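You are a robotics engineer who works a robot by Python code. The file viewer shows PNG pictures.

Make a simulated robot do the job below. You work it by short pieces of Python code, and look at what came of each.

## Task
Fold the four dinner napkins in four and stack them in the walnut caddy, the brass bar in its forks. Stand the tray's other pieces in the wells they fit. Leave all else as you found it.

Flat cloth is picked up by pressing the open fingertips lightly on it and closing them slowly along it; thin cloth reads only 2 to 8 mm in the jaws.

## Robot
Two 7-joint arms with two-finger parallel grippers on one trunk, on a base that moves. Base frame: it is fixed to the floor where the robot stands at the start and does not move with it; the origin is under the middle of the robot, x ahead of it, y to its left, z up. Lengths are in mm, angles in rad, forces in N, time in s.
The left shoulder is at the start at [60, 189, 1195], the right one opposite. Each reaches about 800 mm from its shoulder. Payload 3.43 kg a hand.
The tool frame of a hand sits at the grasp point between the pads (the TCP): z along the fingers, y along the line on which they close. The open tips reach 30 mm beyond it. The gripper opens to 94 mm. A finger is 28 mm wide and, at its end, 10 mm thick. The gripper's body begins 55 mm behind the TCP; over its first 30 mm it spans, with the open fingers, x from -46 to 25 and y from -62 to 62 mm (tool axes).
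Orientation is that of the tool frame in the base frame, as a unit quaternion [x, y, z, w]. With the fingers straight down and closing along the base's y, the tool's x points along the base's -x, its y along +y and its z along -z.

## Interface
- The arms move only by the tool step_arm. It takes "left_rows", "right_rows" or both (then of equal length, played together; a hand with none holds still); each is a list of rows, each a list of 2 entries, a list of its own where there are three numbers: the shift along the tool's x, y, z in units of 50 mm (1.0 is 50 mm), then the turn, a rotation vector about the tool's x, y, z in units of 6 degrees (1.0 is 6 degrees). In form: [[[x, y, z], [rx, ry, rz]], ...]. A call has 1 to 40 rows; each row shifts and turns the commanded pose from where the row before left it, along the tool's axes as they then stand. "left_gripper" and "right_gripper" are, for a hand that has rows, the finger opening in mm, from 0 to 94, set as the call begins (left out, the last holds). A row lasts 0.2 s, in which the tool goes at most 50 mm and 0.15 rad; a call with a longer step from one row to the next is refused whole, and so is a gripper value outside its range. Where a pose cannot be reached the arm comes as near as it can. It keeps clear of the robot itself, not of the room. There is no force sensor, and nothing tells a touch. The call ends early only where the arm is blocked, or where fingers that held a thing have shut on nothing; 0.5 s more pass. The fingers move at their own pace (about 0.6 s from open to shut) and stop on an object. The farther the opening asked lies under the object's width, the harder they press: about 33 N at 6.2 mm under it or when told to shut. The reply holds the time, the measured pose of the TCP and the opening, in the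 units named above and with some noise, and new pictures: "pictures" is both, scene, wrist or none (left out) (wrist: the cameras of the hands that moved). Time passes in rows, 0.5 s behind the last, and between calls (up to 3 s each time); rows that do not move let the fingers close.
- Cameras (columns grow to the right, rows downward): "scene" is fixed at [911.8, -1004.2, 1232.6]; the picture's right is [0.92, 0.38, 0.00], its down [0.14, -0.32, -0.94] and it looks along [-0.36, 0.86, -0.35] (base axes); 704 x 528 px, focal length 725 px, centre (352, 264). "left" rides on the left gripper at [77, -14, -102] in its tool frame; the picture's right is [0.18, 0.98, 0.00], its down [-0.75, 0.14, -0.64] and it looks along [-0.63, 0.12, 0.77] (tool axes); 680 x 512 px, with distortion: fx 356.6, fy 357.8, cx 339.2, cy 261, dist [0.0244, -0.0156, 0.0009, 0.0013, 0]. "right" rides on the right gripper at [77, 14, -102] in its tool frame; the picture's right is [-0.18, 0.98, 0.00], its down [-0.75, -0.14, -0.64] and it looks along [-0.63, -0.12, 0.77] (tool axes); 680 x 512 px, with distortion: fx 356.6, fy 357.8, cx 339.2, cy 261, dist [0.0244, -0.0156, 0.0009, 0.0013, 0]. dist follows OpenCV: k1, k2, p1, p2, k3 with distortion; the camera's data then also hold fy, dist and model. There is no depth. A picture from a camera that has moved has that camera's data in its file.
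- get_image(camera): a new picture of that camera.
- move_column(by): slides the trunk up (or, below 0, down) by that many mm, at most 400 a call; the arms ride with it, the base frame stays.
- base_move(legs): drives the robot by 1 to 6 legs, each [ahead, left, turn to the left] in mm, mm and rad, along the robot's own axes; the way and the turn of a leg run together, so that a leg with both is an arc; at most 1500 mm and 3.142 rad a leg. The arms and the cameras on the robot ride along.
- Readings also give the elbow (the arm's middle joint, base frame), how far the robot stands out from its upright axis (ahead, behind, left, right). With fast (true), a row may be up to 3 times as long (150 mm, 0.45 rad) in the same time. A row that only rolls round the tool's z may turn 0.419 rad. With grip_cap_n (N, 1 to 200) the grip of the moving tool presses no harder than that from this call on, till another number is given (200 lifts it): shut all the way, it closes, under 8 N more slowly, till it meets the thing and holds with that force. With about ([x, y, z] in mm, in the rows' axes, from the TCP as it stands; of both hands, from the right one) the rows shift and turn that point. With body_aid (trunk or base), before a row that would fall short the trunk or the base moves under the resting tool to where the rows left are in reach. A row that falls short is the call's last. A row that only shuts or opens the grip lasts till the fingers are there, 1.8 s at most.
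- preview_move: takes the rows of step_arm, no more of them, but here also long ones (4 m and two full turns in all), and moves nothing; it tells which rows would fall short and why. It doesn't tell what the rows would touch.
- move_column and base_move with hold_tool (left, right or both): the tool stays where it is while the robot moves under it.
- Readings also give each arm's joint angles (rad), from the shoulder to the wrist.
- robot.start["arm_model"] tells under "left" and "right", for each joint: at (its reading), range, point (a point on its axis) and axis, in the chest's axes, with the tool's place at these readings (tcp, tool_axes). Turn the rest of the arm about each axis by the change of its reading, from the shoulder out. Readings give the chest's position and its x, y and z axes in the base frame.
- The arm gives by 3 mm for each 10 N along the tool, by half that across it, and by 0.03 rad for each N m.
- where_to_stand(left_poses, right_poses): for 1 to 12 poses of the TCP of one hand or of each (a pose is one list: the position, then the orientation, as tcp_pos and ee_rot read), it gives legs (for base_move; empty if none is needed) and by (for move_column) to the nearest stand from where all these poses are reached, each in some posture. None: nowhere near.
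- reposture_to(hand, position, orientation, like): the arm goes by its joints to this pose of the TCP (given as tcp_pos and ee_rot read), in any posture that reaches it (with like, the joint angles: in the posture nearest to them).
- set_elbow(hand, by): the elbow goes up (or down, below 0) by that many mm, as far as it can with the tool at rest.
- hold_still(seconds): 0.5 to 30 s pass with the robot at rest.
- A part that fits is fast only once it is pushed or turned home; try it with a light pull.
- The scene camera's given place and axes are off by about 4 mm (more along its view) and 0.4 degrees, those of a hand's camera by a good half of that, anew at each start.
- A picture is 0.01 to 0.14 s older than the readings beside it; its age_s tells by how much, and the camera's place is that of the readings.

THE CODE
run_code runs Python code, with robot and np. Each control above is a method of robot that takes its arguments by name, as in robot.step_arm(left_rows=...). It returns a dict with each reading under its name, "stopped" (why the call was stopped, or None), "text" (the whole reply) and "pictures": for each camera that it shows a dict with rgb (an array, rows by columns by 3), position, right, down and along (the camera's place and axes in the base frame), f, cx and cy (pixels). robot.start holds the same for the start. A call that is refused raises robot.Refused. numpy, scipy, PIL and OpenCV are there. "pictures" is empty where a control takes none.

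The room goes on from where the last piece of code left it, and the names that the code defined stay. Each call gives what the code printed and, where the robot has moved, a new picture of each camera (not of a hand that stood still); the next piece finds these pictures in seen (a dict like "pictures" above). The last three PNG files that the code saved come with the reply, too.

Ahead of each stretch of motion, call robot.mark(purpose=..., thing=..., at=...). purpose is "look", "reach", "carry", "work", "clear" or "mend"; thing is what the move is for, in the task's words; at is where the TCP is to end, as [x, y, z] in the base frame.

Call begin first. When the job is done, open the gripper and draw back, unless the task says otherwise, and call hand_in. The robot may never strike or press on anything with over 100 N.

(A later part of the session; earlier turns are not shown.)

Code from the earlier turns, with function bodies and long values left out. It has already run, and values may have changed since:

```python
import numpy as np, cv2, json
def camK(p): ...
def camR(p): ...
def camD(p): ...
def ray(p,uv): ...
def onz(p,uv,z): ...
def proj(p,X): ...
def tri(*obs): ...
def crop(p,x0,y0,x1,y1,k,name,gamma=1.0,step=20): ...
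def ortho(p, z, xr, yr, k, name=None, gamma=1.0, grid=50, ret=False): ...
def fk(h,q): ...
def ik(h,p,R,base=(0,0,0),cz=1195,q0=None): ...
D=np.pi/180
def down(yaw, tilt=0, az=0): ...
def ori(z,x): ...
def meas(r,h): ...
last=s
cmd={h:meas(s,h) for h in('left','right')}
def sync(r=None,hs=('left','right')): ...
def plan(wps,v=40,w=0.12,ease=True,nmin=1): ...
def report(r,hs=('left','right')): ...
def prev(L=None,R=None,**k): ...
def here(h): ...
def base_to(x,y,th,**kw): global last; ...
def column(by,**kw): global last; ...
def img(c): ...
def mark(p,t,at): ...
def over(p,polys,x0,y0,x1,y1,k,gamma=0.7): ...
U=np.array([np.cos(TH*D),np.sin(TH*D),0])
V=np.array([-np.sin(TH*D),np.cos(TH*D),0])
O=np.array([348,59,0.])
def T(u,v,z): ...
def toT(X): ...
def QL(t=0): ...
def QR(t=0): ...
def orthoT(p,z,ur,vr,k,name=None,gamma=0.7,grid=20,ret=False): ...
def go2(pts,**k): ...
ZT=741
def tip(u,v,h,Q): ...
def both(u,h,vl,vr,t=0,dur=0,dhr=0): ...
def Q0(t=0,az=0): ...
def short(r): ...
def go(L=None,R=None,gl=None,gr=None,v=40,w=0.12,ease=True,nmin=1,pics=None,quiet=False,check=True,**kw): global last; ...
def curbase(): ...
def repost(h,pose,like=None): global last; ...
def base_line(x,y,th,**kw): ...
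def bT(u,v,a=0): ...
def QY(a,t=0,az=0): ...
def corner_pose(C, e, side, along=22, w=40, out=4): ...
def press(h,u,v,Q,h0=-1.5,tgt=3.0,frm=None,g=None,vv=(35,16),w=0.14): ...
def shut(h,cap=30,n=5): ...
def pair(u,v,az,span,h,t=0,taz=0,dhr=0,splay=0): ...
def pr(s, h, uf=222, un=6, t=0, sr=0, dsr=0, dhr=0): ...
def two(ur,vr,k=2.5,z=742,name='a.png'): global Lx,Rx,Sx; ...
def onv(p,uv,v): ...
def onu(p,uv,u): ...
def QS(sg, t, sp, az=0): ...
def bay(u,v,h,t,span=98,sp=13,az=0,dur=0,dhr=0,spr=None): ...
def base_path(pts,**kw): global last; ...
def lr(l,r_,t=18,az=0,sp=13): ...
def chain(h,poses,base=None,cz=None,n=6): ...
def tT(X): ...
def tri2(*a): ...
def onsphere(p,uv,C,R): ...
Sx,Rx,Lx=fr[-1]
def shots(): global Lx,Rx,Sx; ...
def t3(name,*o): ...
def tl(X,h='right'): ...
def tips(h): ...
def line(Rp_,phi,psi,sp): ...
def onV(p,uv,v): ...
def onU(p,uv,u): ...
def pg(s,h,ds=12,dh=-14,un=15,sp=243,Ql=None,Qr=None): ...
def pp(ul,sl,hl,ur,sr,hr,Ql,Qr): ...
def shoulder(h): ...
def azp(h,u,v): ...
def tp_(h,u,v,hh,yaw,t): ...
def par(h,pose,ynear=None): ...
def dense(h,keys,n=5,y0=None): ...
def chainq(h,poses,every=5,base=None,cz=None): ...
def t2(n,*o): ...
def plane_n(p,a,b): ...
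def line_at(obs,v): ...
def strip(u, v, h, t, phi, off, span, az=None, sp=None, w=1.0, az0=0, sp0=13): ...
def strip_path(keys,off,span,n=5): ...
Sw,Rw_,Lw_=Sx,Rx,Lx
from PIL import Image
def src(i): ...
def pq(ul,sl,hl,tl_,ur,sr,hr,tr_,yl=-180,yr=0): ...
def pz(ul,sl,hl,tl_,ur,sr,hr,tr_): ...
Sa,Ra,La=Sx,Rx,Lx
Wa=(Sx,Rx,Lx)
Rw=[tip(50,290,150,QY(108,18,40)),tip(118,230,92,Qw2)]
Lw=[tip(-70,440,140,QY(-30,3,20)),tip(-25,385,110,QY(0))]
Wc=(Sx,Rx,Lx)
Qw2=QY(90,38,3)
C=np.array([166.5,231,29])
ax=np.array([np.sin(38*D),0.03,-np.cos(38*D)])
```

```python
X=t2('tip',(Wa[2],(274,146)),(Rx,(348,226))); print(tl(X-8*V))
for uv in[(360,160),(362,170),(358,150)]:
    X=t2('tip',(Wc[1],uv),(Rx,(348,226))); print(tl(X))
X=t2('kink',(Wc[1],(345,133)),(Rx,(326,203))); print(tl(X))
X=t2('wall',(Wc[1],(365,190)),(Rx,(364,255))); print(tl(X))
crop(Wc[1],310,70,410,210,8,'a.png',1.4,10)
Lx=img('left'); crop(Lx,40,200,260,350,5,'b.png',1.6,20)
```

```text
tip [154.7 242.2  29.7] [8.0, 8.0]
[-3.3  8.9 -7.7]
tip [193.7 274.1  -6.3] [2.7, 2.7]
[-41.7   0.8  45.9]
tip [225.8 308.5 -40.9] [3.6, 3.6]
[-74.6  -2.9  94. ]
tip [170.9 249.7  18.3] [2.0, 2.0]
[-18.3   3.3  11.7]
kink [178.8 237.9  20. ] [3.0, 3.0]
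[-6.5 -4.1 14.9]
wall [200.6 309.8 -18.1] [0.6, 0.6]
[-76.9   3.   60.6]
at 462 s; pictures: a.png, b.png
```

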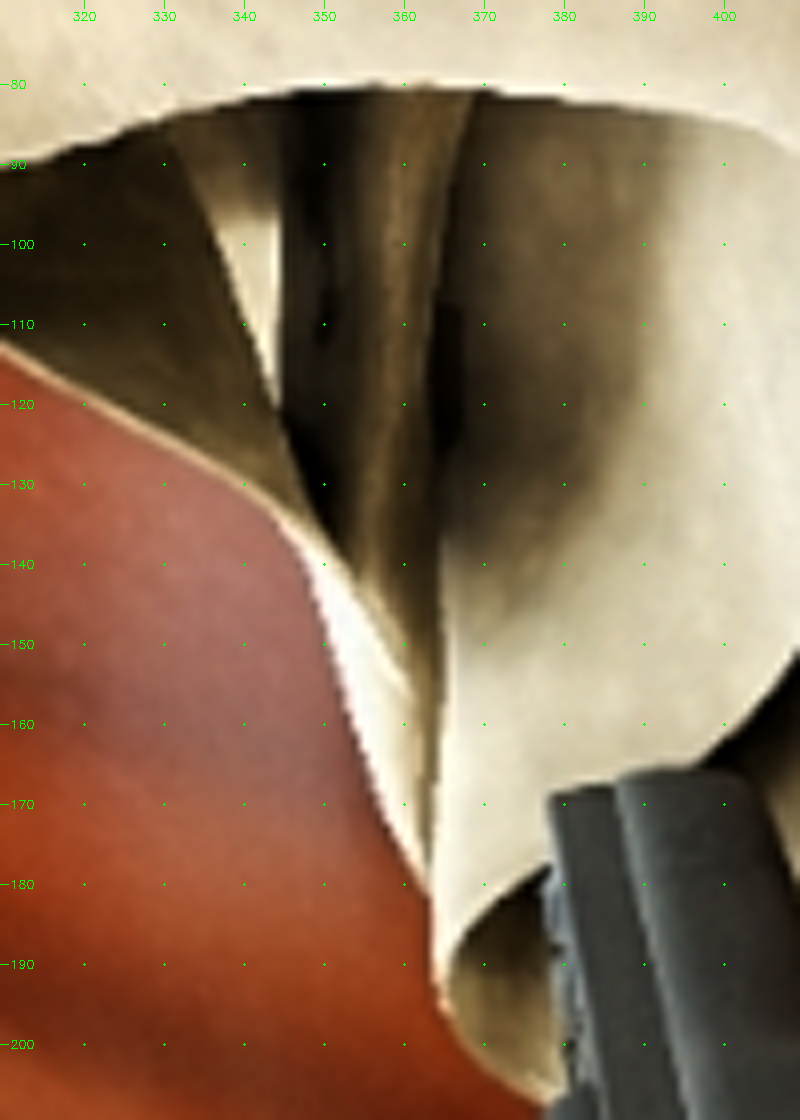

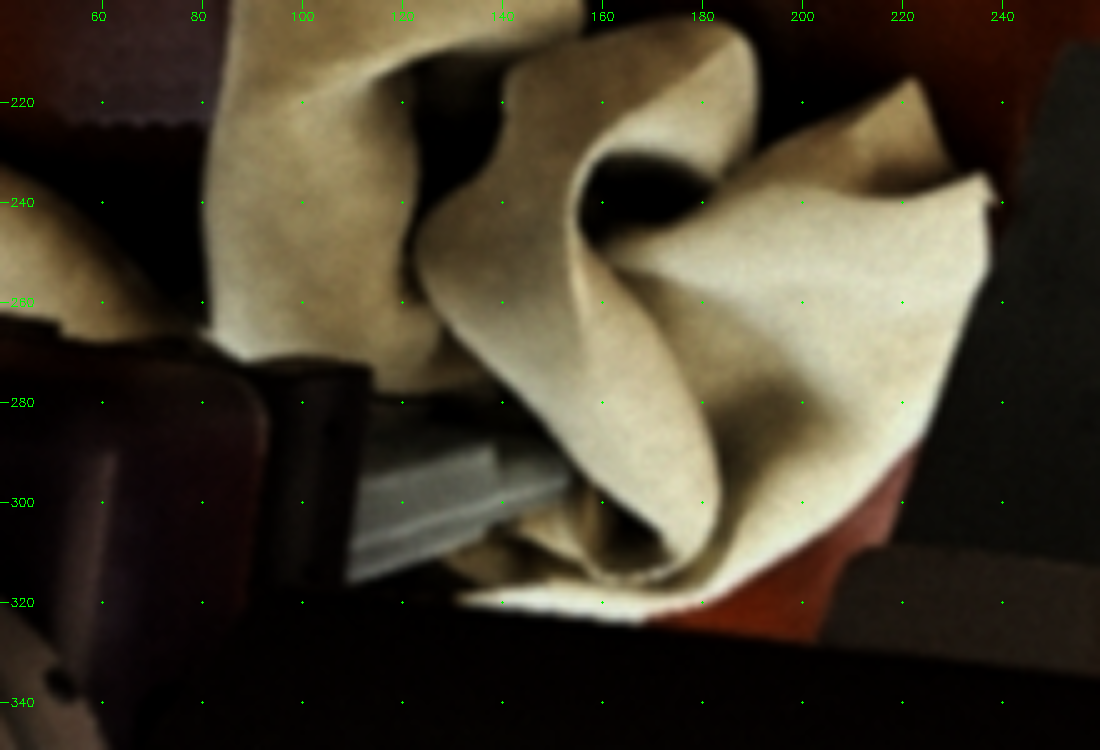

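```python
def ontool(p,uv,h,ax,val):
    o,d=ray(p,uv); Q=cmd[h][1]; o=Q.inv().apply(o-cmd[h][0])-[0,0,30]; d=Q.inv().apply(d)
    return np.round(o+d*(val-o[ax])/d[ax],1)
for uv in[(348,226),(326,203),(300,194),(272,187),(245,168)]:
    print(uv,[ontool(Rx,uv,'right',0,x).tolist() for x in(-14,-7,0,7,14,21,30)])
X=t2('tip0',(Wa[2],(274,146)),(Wc[1],(361,157))); print(tl(X-5*V))
Sx=img('scene'); crop(Sx,390,205,470,280,13,'a.png',1.3,10); crop(Wc[0],390,205,470,280,13,'b.png',1.3,10)
```

```text
(348, 226) [[-14.0, 1.9, 5.7], [-7.0, 2.9, -4.6], [0.0, 3.9, -15.0], [7.0, 4.8, -25.3], [14.0, 5.8, -35.7], [21.0, 6.8, -46.0], [30.0, 8.0, -59.3]]
(326, 203) [[-14.0, -9.1, 29.6], [-7.0, -7.3, 17.5], [0.0, -5.5, 5.3], [7.0, -3.7, -6.9], [14.0, -1.9, -19.0], [21.0, -0.1, -31.2], [30.0, 2.3, -46.8]]
(300, 194) [[-14.0, -24.2, 43.9], [-7.0, -21.2, 30.6], [0.0, -18.3, 17.4], [7.0, -15.3, 4.2], [14.0, -12.4, -9.1], [21.0, -9.4, -22.3], [30.0, -5.6, -39.3]]
(272, 187) [[-14.0, -42.4, 58.1], [-7.0, -38.0, 43.8], [0.0, -33.7, 29.5], [7.0, -29.4, 15.2], [14.0, -25.0, 0.8], [21.0, -20.7, -13.5], [30.0, -15.1, -31.9]]
(245, 168) [[-14.0, -66.3, 92.5], [-7.0, -60.1, 75.6], [0.0, -54.0, 58.7], [7.0, -47.8, 41.7], [14.0, -41.7, 24.8], [21.0, -35.6, 7.9], [30.0, -27.7, -13.8]]
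tip0 [151.2 246.1  32. ] [3.5, 3.5]
[-10.3  10.3 -11.4]
at 462 s; pictures: a.png, b.png
```

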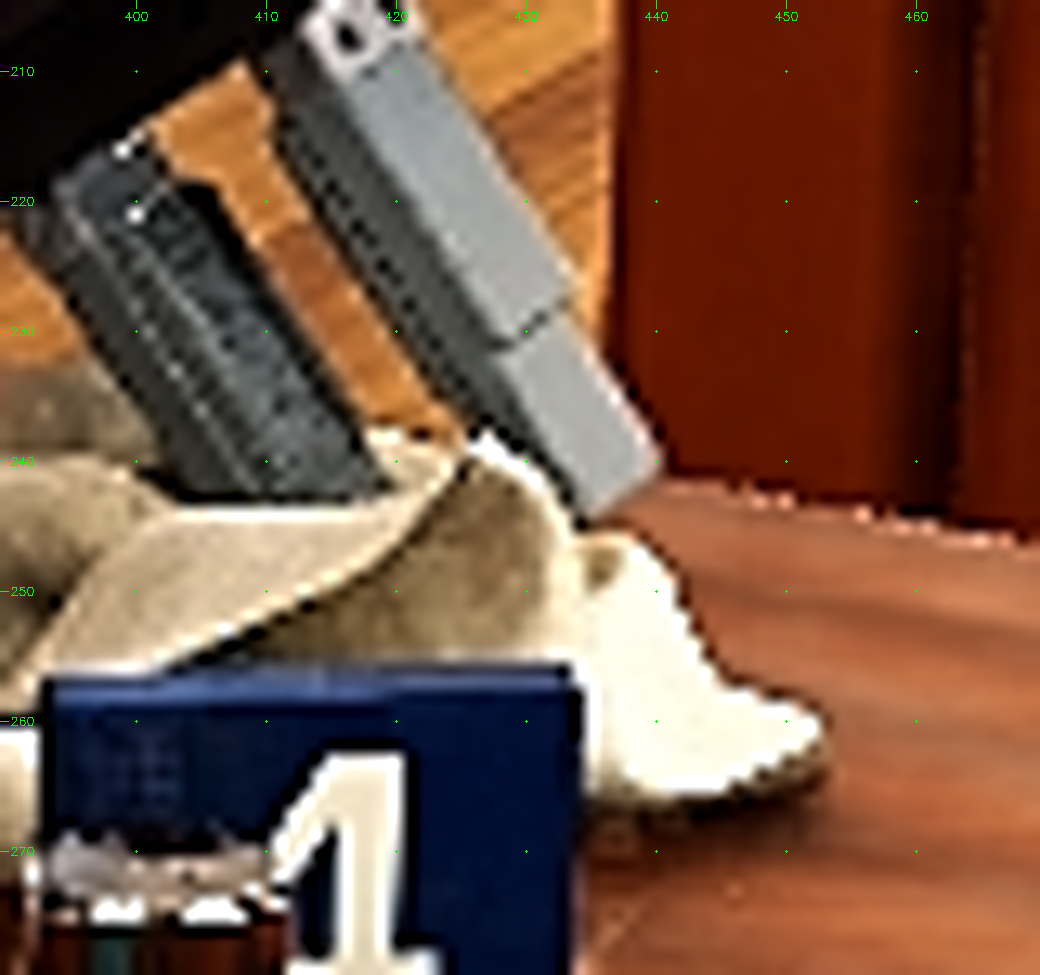

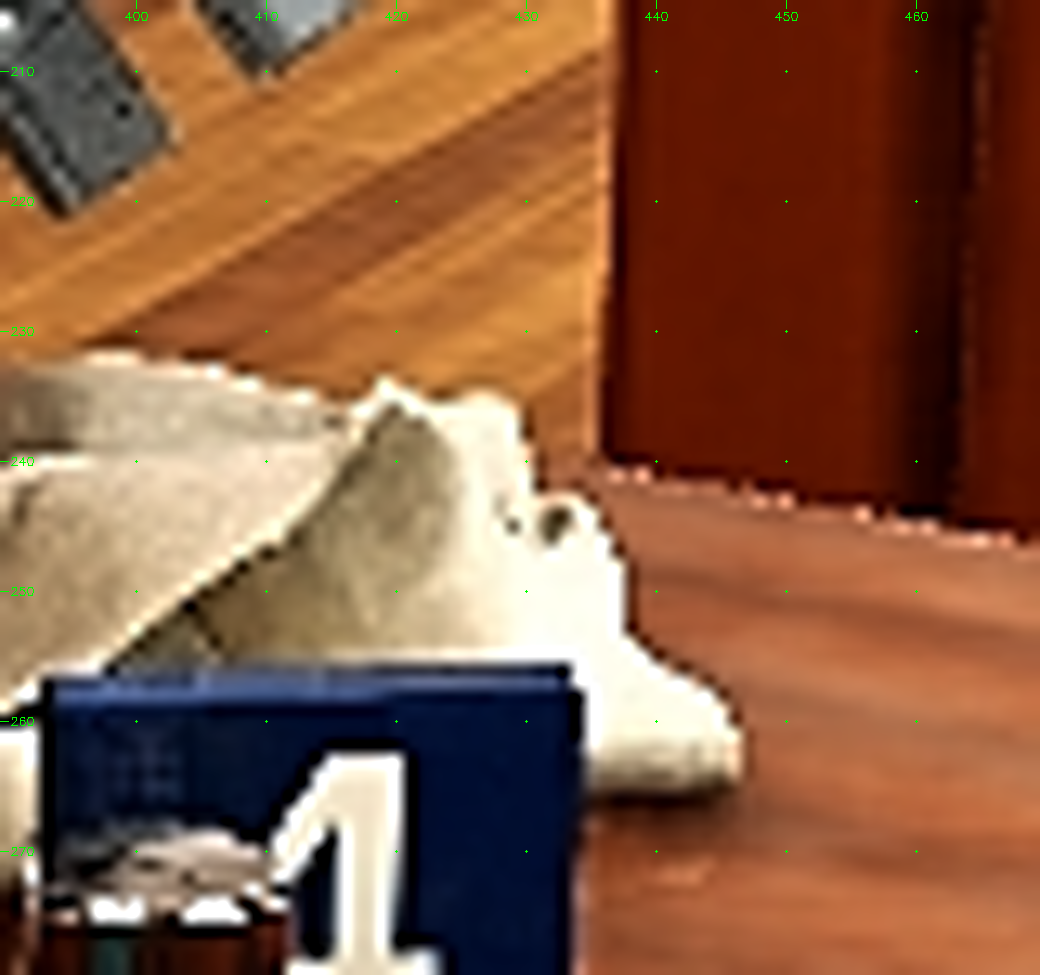

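```python
r=go(R=[tip(179,230.5,27.5,Qw2)],v=10,quiet=True)
Rp=img('right')
r=shut('right',20,5)
shots()
crop(Rp,220,100,480,300,4,'a.png',1.4,20);crop(Rx,220,100,480,300,4,'b.png',1.4,20)
```

```text
right pos [538.2 264.4 792.7] err [-0.2 -0.1  0.6] aerr 0.003 grip 0.4 q [-0.258, 0.452, 1.45, 0.984, -1.82, 0.559, 1.22]
at 465 s; pictures: scene, right, a.png, b.png
```

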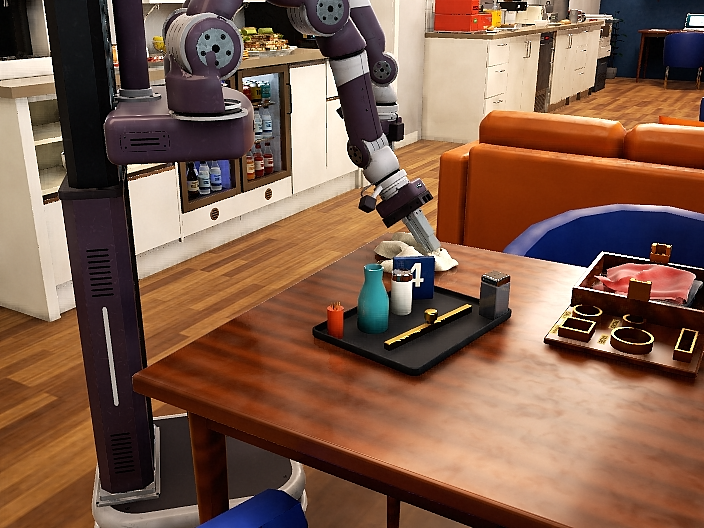

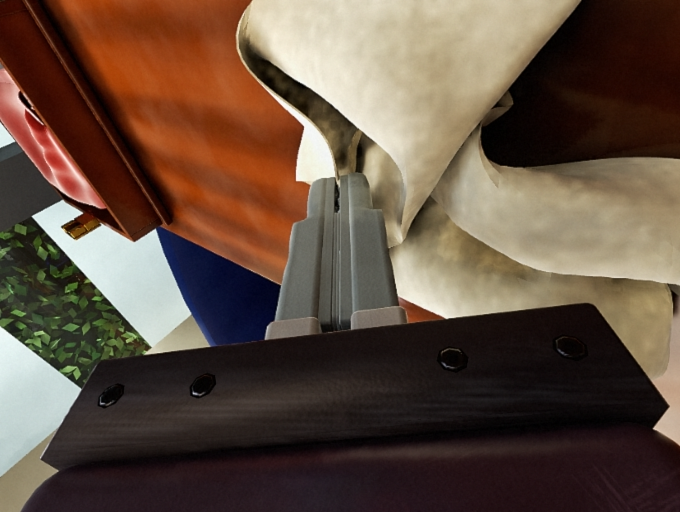

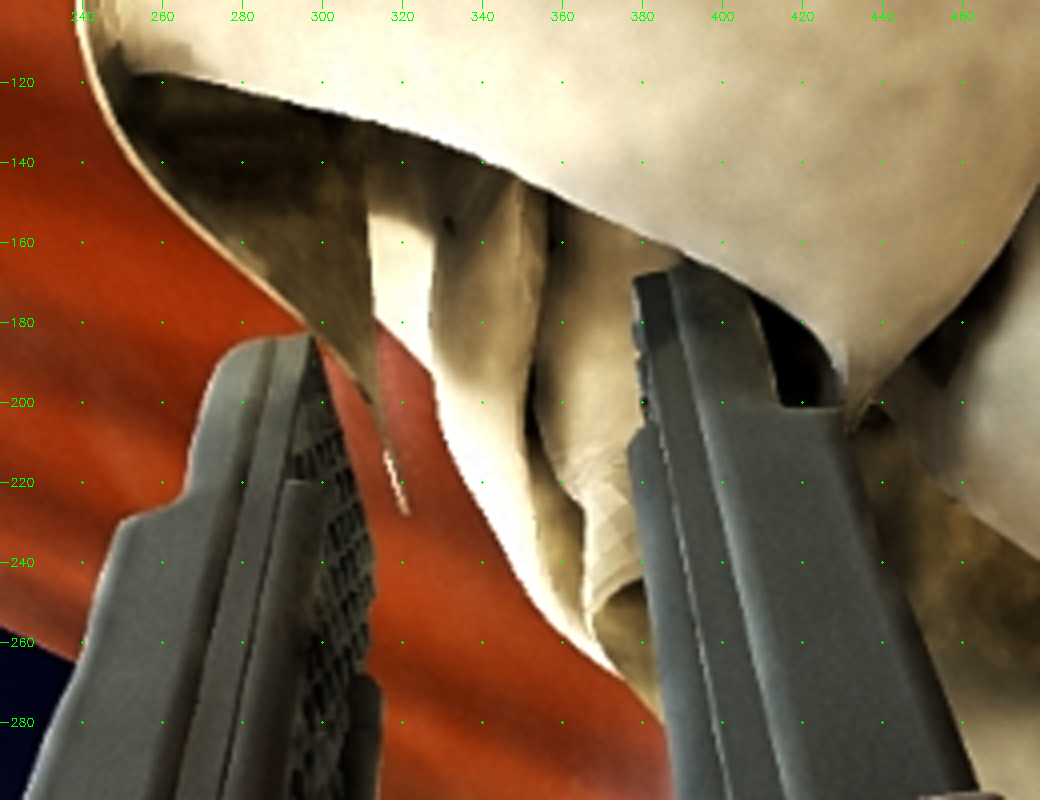

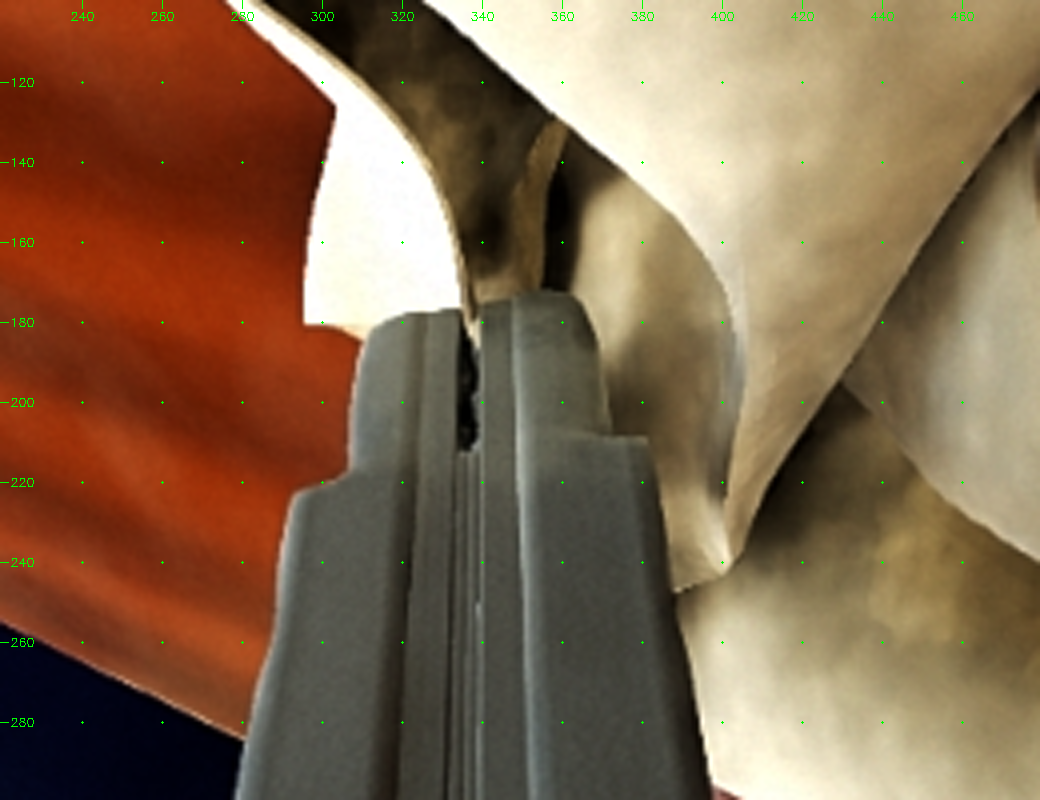

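```python
mark('mend','white napkin',tip(194,230,22,Qw2)[0])
p0,Q0=cmd['right']
r=go(R=[(p0+Q0.apply([0,-5,-1]),Q0)],gr=18,nmin=2,ease=False,quiet=True)
Rp=img('right')
r=go(R=[(p0+Q0.apply([0,-6,13]),Q0)],v=9)
Rq=img('right'); print(tips('right'))
crop(Rp,220,100,480,300,4,'a.png',1.4,20);crop(Rq,220,100,480,300,4,'b.png',1.4,20)
```

```text
right pos [551.2 262.6 785.7] err [ 0.1 -0.5  0.1] aerr 0.003 grip 18.1 q [-0.222, 0.501, 1.433, 0.942, -1.84, 0.546, 1.203]
[191.7 230.9  20.9]
at 467 s; pictures: scene, right, a.png, b.png
```

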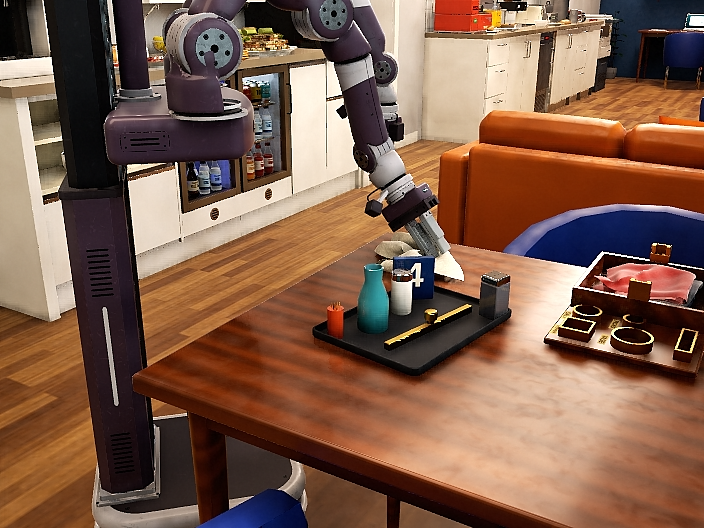

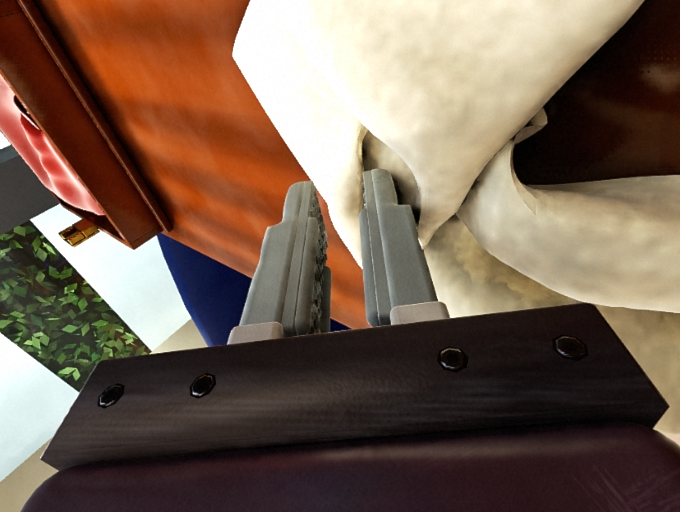

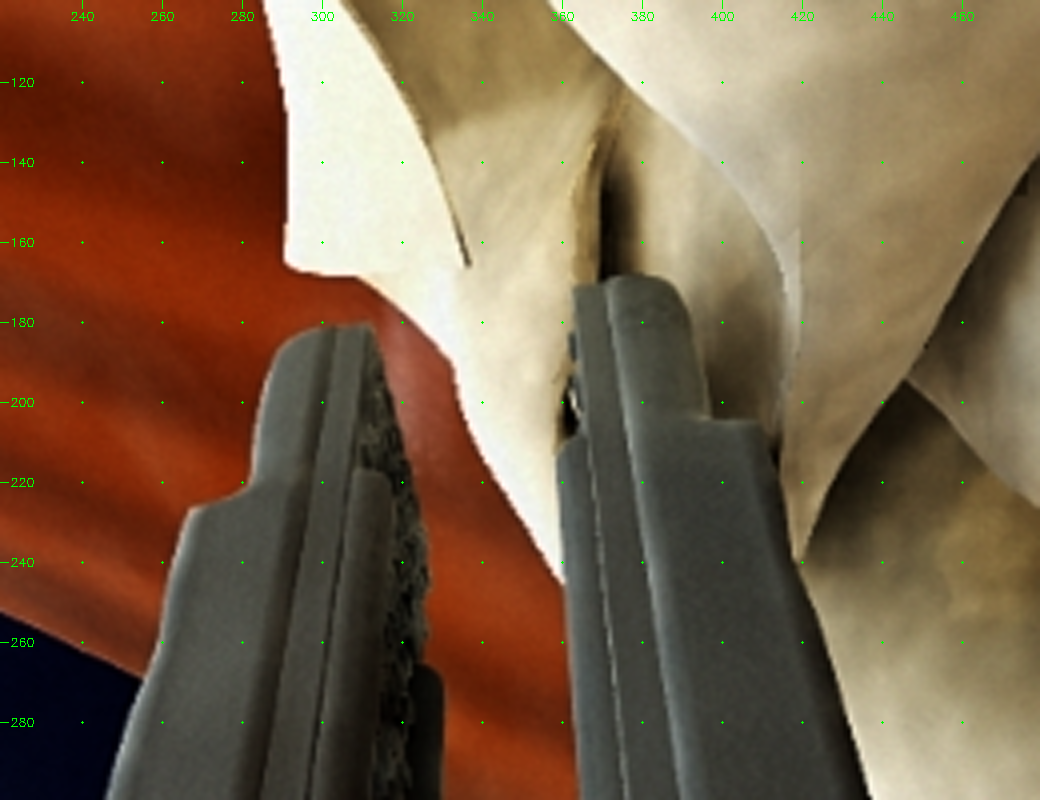

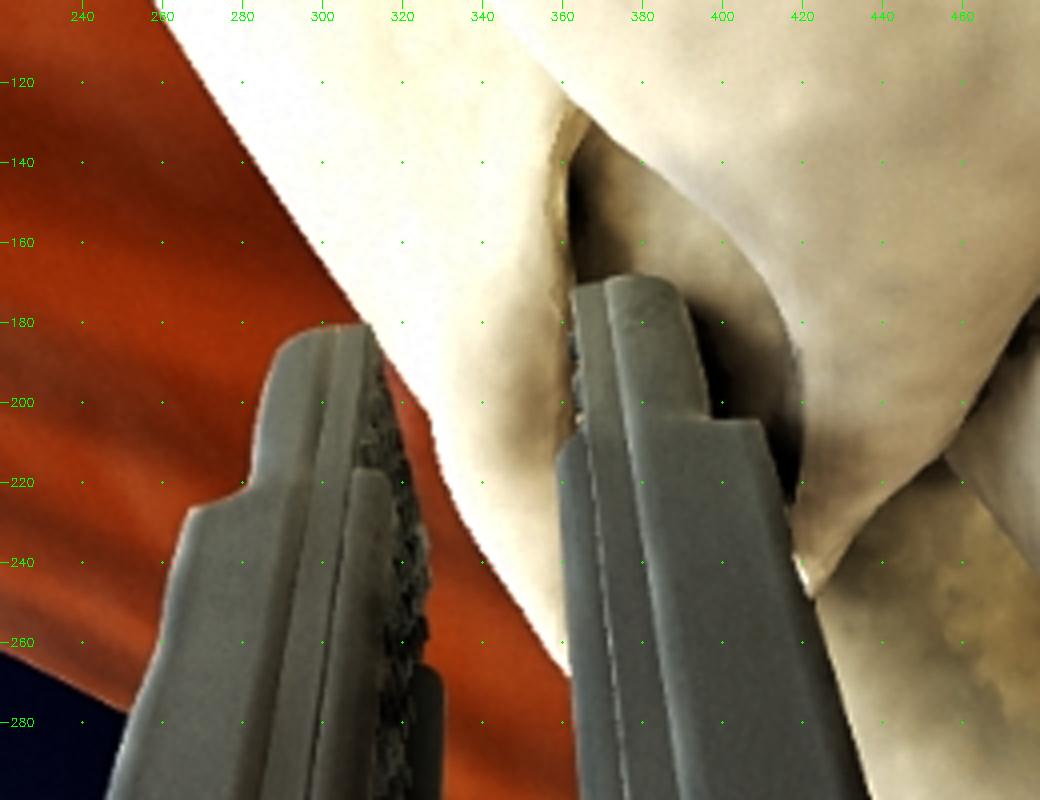

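```python
shots()
for uv in[(233,55),(250,0),(260,102),(310,180),(328,205),(362,267)]: print(uv,tT(onz(Rx,uv,743)),tT(onz(Rx,uv,750)))
t2('W2',(Rx,(233,55)),(Sx,(464,280)))
crop(Sx,360,205,480,300,10,'a.png',1.3,10)
crop(Lx,40,150,280,350,5,'b.png',1.6,20)
```

```text
(233, 55) [254.2 176.7   2. ] [244.5 174.9   9. ]
(250, 0) [232.1 158.4   2. ] [223.8 157.8   9. ]
(260, 102) [246.2 196.8   2. ] [237.  193.7   9. ]
(310, 180) [226.8 235.    2. ] [218.8 229.5   9. ]
(328, 205) [218.4 248.4   2. ] [210.9 242.1   9. ]
(362, 267) [203.7 287.5   2. ] [197.2 278.7   9. ]
W2 [259.  178.2   0.3] [1.6, 1.6]
at 467 s; pictures: a.png, b.png
```

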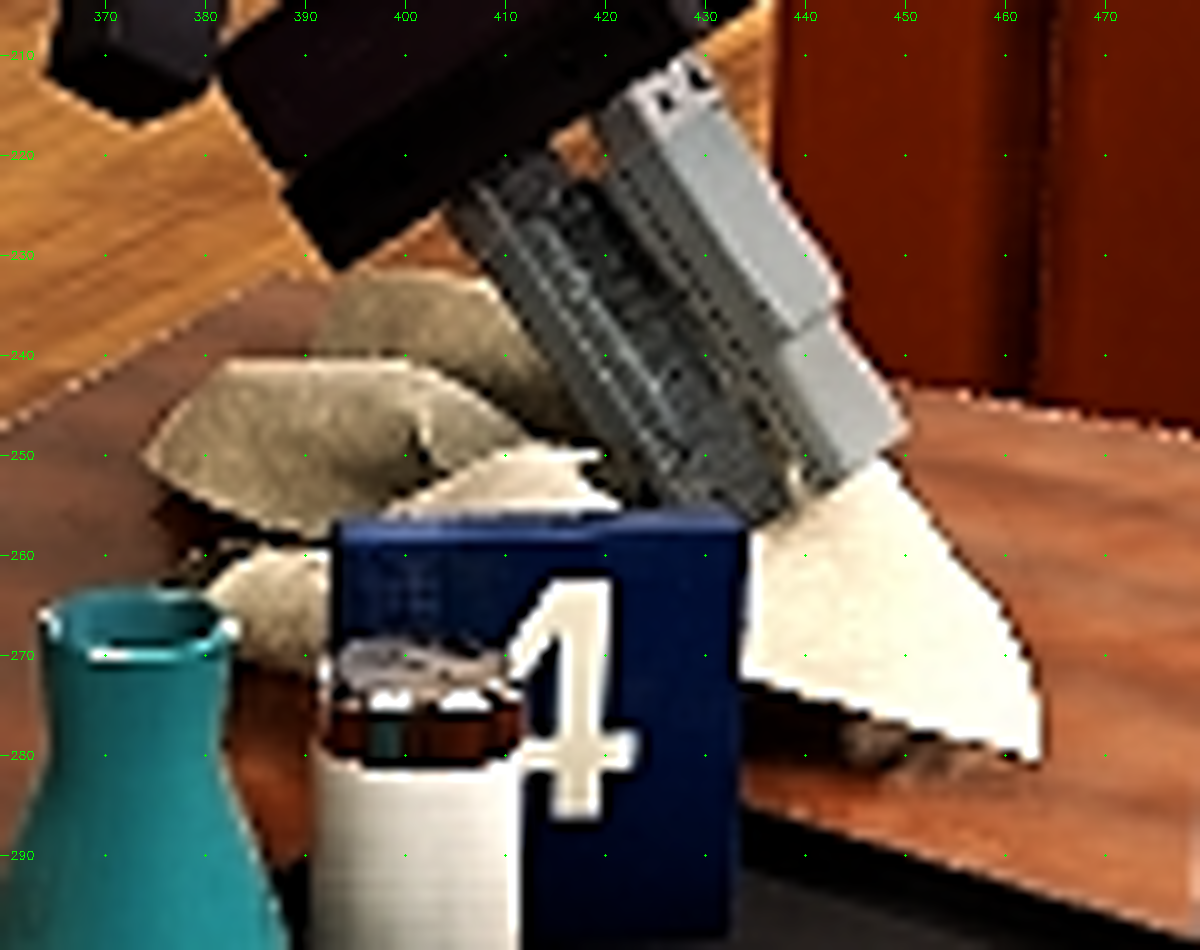

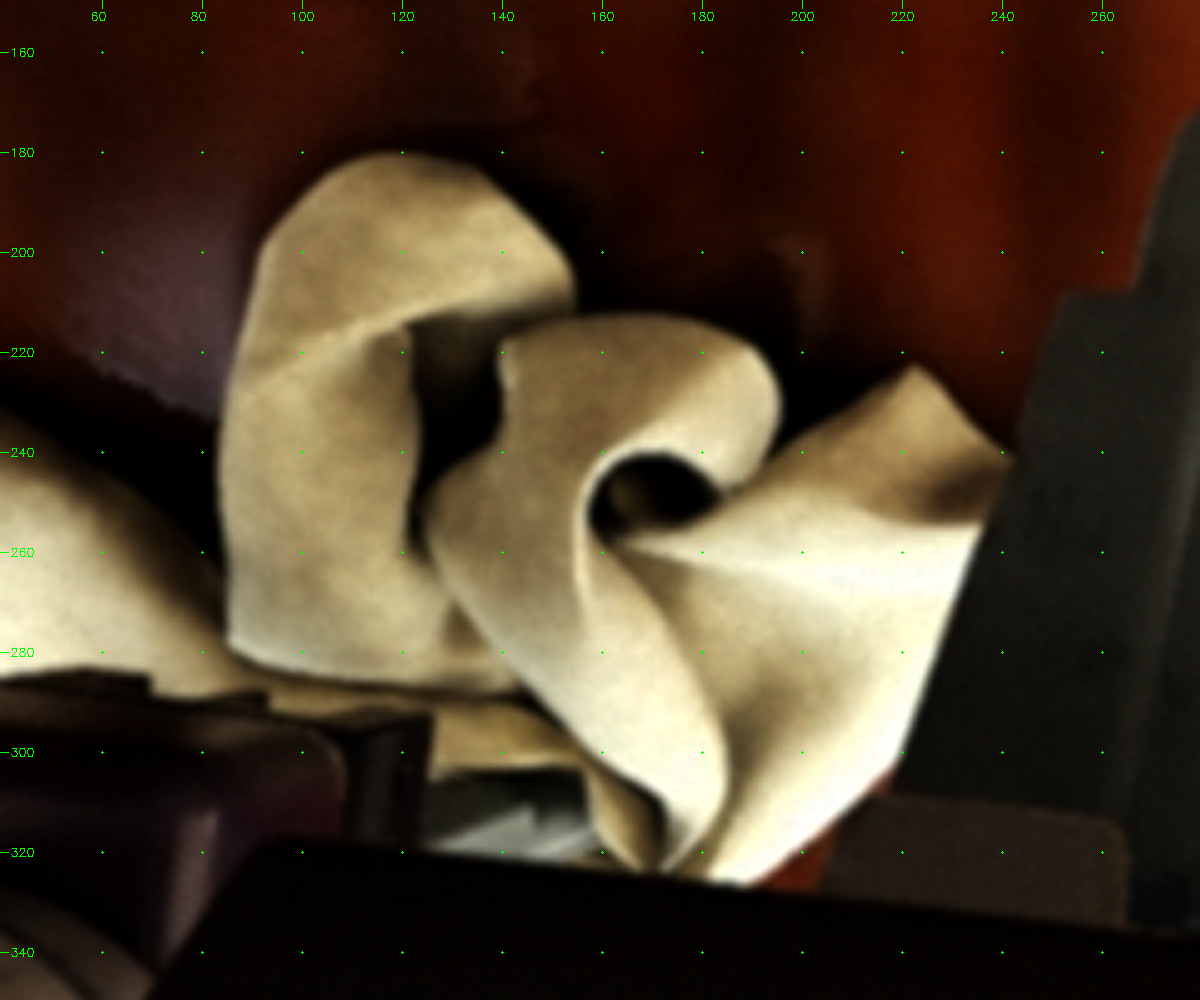

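```python
def line_u(obs,u):
    M=[U];b=[u+O@U]
    for p,a,c in obs: o,n=plane_n(p,a,c); M.append(n); b.append(n@o)
    return tT(np.linalg.solve(np.array(M),b))
for u in(255,240,225): print('side',line_u([(Rx,(233,55),(250,0)),(Sx,(463,280.5),(440,274))],u))
for v in(190,210,235): print('hem',line_at([(Rx,(240,72),(310,180)),(Sx,(461,268),(449,252))],v))
for yaw in(32,117): 
    Q=QY(yaw); print(yaw,ik('right',*tip(240,185,0,Q),base=last['robot x, y, heading'],cz=last['chest position'][2],q0=last['right_joint angles']))
crop(Rx,200,0,380,220,5,'a.png',3.0,20)
```

```text
side [255.  176.8   1.4]
side [240.  168.7   6.2]
side [225.  160.6  11.1]
hem [286.7 190.  -21.6]
hem [263.2 210.  -13.2]
hem [233.9 235.   -2.6]
32 (0.0, [0.22, 0.79, 1.11, 0.64, -0.0, 0.6, 0.0])
117 (17.9, [0.26, 1.34, -0.21, 1.73, -2.83, -0.26, 1.32])
at 467 s; pictures: a.png
```

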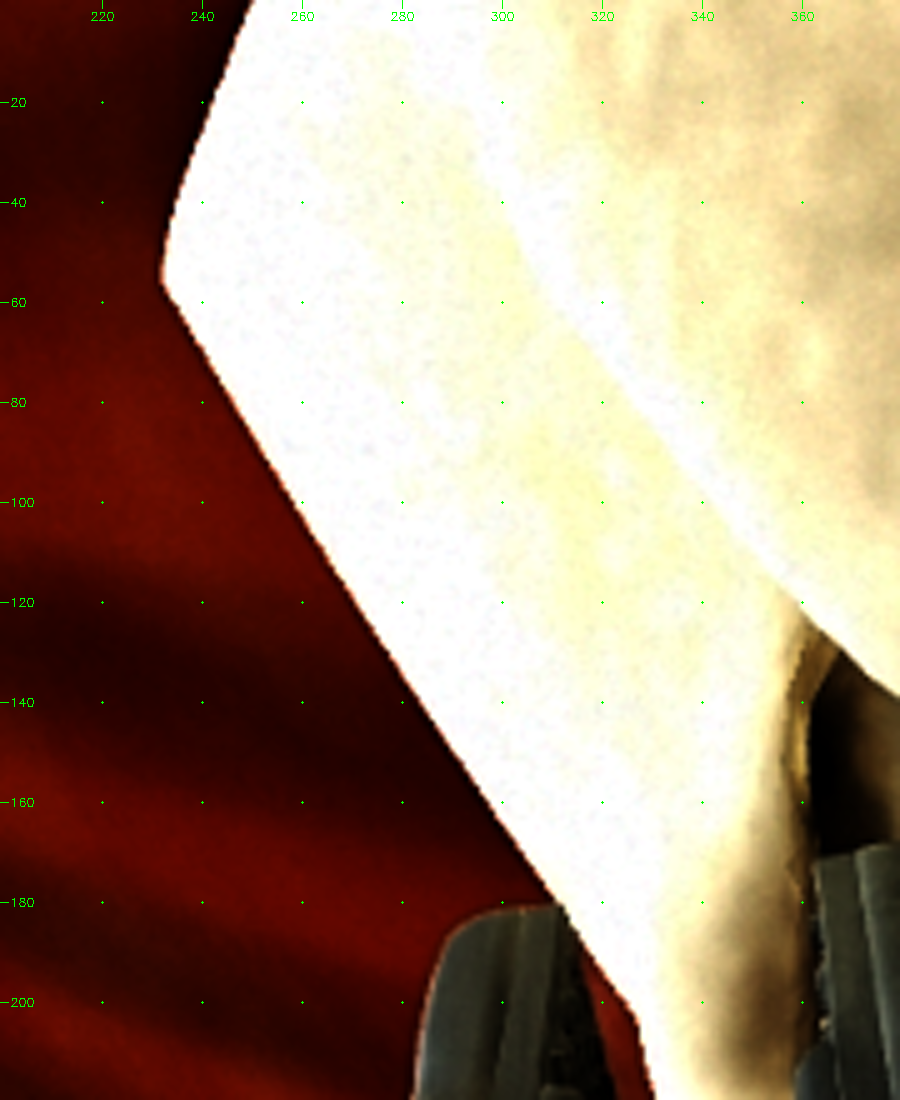

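```python
Qr7=QY(28)
Rw=[tip(186,226,48,QY(84,32,5)),tip(222,198,58,QY(52,12,20)),tip(241,180,32,Qr7)]
Lw=[tip(0,370,100,QY(0)),tip(45,342,75,QY(0)),tip(80,326,48,QY(0))]
chainq('right',Rw,1)
mark('reach','white napkin',tip(242,180,0,Qr7)[0])
r=go(L=Lw,R=Rw,gl=30,gr=26,v=30,w=0.13)
shots(); Wd=(Sx,Rx,Lx)
a=orthoT(Lx,750,(40,140),(270,370),8,None,1.6,10,True);b=orthoT(Rx,744,(190,290),(130,230),8,None,1.6,10,True)
Image.fromarray(np.hstack([a,b])).save('a.png'); crop(Lx,180,20,460,260,4,'b.png',1.6,20)
```

```text
right 0 0.0 [-0.16, 0.37, 1.38, 1.08, -1.76, 0.42, 1.17]
right 1 0.0 [0.14, 0.9, 0.25, 1.76, -1.06, 0.07, 0.79]
right 2 0.0 [0.24, 1.07, 0.16, 1.53, -0.0, 0.38, 0.06]
left pos [470.7 370.  819.5] err [-1.1 -1.   0.5] aerr 0.006 grip 30.3 q [-0.567, 0.974, 0.456, 1.1, 0.002, 0.609, -0.22]
right pos [611.3 204.7 802.9] err [-0.   0.3 -0.1] aerr 0.003 grip 26.3 q [0.225, 1.208, -0.143, 1.738, -0.005, 0.339, 0.075]
at 470 s; pictures: scene, right, left, a.png, b.png
```

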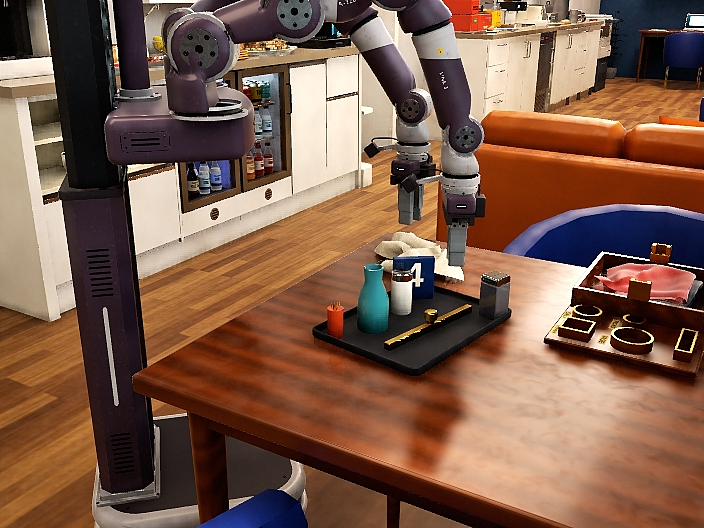

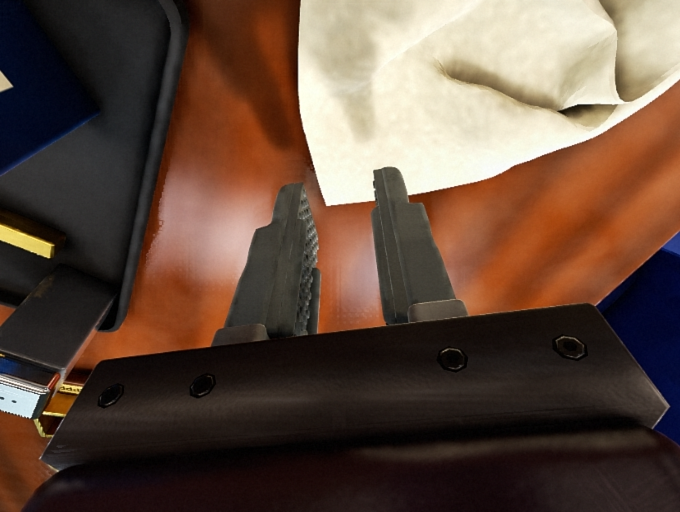

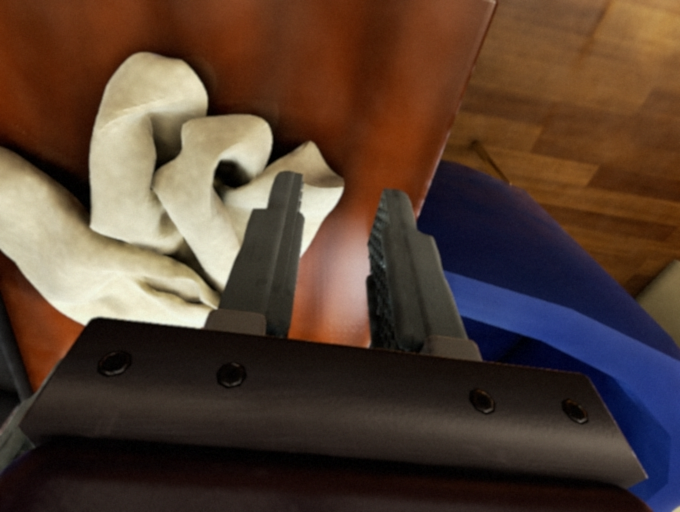

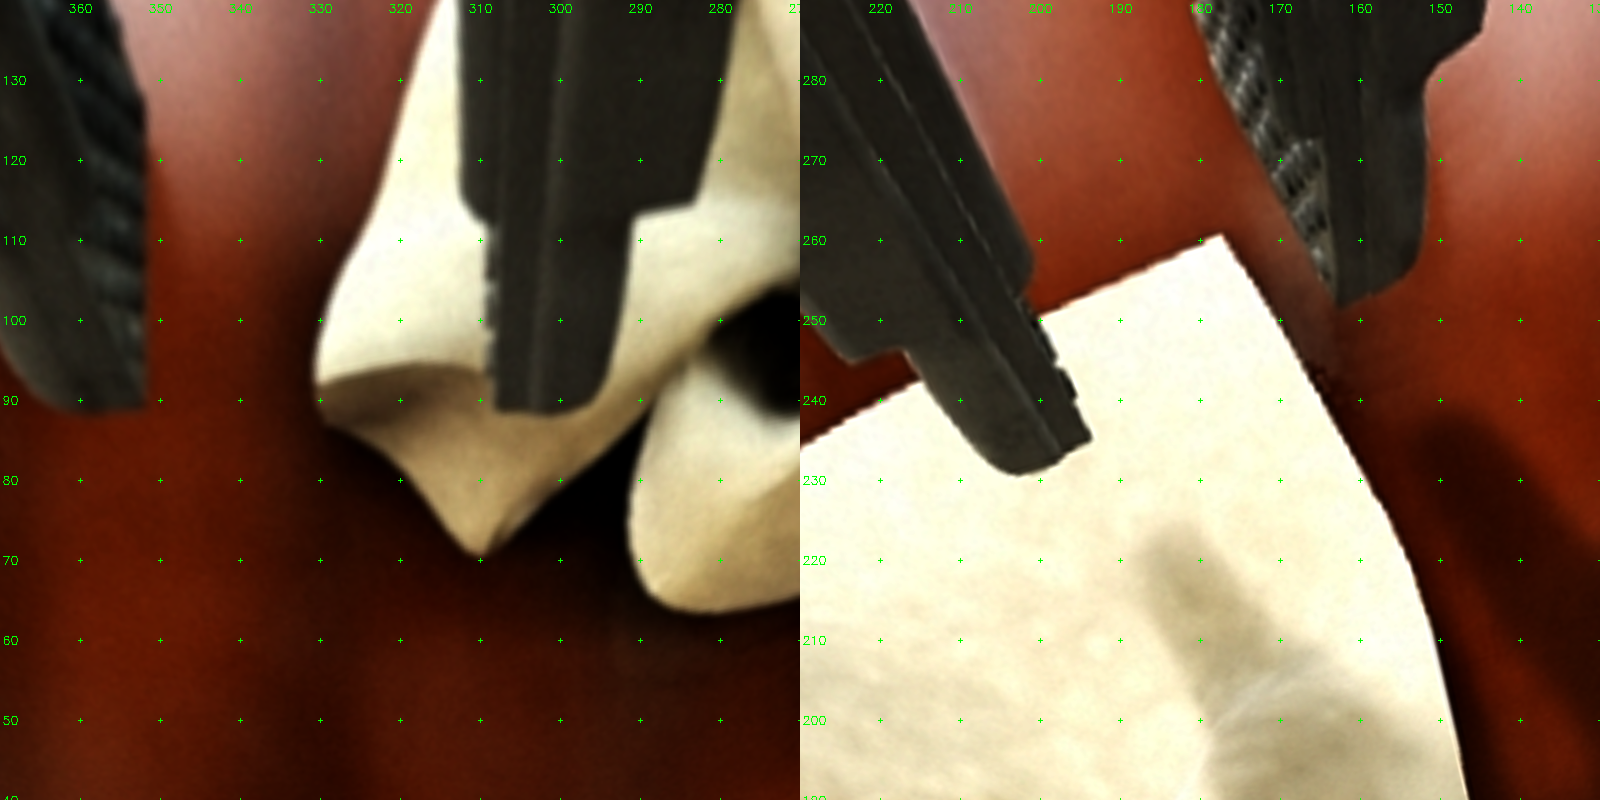

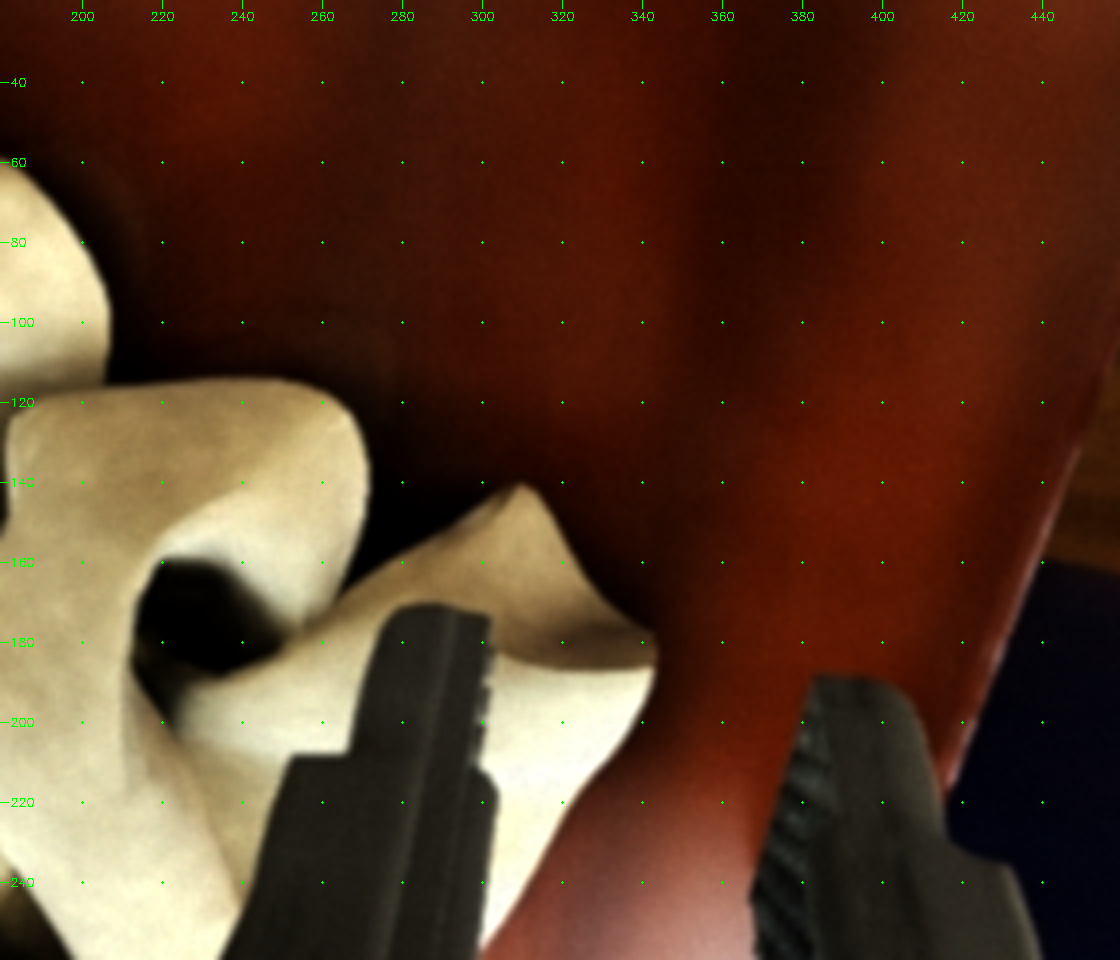

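```python
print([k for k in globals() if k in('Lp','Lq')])
Lold=seen.get('left'); 
for uv in[(311,140),(325,168),(343,180),(343,187),(290,153),(262,174),(300,183)]:
    print(uv,[tT(onz(Lx,uv,ZT+h))[:2].tolist() for h in(2,10,18,26)])
t2('tip (before nudge)',(Wc[2],(223,214)),(Wa[2],(141,63)))
t2('tip',(Wc[2],(222,223)),(Lx,(311,140)))
t2('ridge',(Wc[2],(236,254)),(Lx,(330,187)))
t2('ridge0',(Wc[2],(233,228)),(Wa[2],(132,21)))
print('R',[tT(onz(Rx,uv,z)) for uv,z in[((325,205),743),((310,160),748),((299,110),753),((375,200),743)]])
```

```text
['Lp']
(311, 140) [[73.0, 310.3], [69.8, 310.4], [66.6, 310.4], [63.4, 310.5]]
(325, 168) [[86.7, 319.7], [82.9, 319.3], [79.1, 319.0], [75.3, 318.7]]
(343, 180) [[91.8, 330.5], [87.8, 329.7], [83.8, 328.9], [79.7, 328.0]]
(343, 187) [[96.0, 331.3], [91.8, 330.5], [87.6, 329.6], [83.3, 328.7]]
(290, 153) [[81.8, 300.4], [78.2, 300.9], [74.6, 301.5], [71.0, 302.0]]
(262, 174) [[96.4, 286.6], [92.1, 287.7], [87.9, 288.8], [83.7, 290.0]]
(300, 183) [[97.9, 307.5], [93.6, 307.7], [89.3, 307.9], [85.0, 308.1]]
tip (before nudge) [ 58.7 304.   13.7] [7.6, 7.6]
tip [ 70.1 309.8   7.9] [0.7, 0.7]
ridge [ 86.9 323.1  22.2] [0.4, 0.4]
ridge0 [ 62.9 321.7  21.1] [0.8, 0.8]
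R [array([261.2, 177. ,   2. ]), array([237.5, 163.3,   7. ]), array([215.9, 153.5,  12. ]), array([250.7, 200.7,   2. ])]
at 470 s; pictures: none, as the robot has not moved
```

```python
Qr7=QY(30)
mark('reach','white napkin',tip(246.5,179.5,0,Qr7)[0])
r=go(R=[tip(246,179.5,16,Qr7),tip(246.5,179.5,-2.4,Qr7)],v=13)
if r['right_tcp_pos'][2]-cmd['right'][0][2]<2.4: r=go(R=[tip(246.5,179.5,-4.2,Qr7)])
r=shut('right',20,5)
shots(); crop(Rx,220,60,480,300,4,'a.png',1.8,20)
```

```text
right pos [617.  202.8 771.9] err [ 0.3 -0.4  3.3] aerr 0.006 grip 26.3 q [0.237, 1.297, -0.129, 1.651, 0.005, 0.316, 0.021]
right pos [617.5 203.1 772.1] err [ 0.8 -0.1  3.5] aerr 0.004 grip 1.9 q [0.237, 1.299, -0.131, 1.644, 0.007, 0.33, 0.017]
at 473 s; pictures: scene, right, a.png
```

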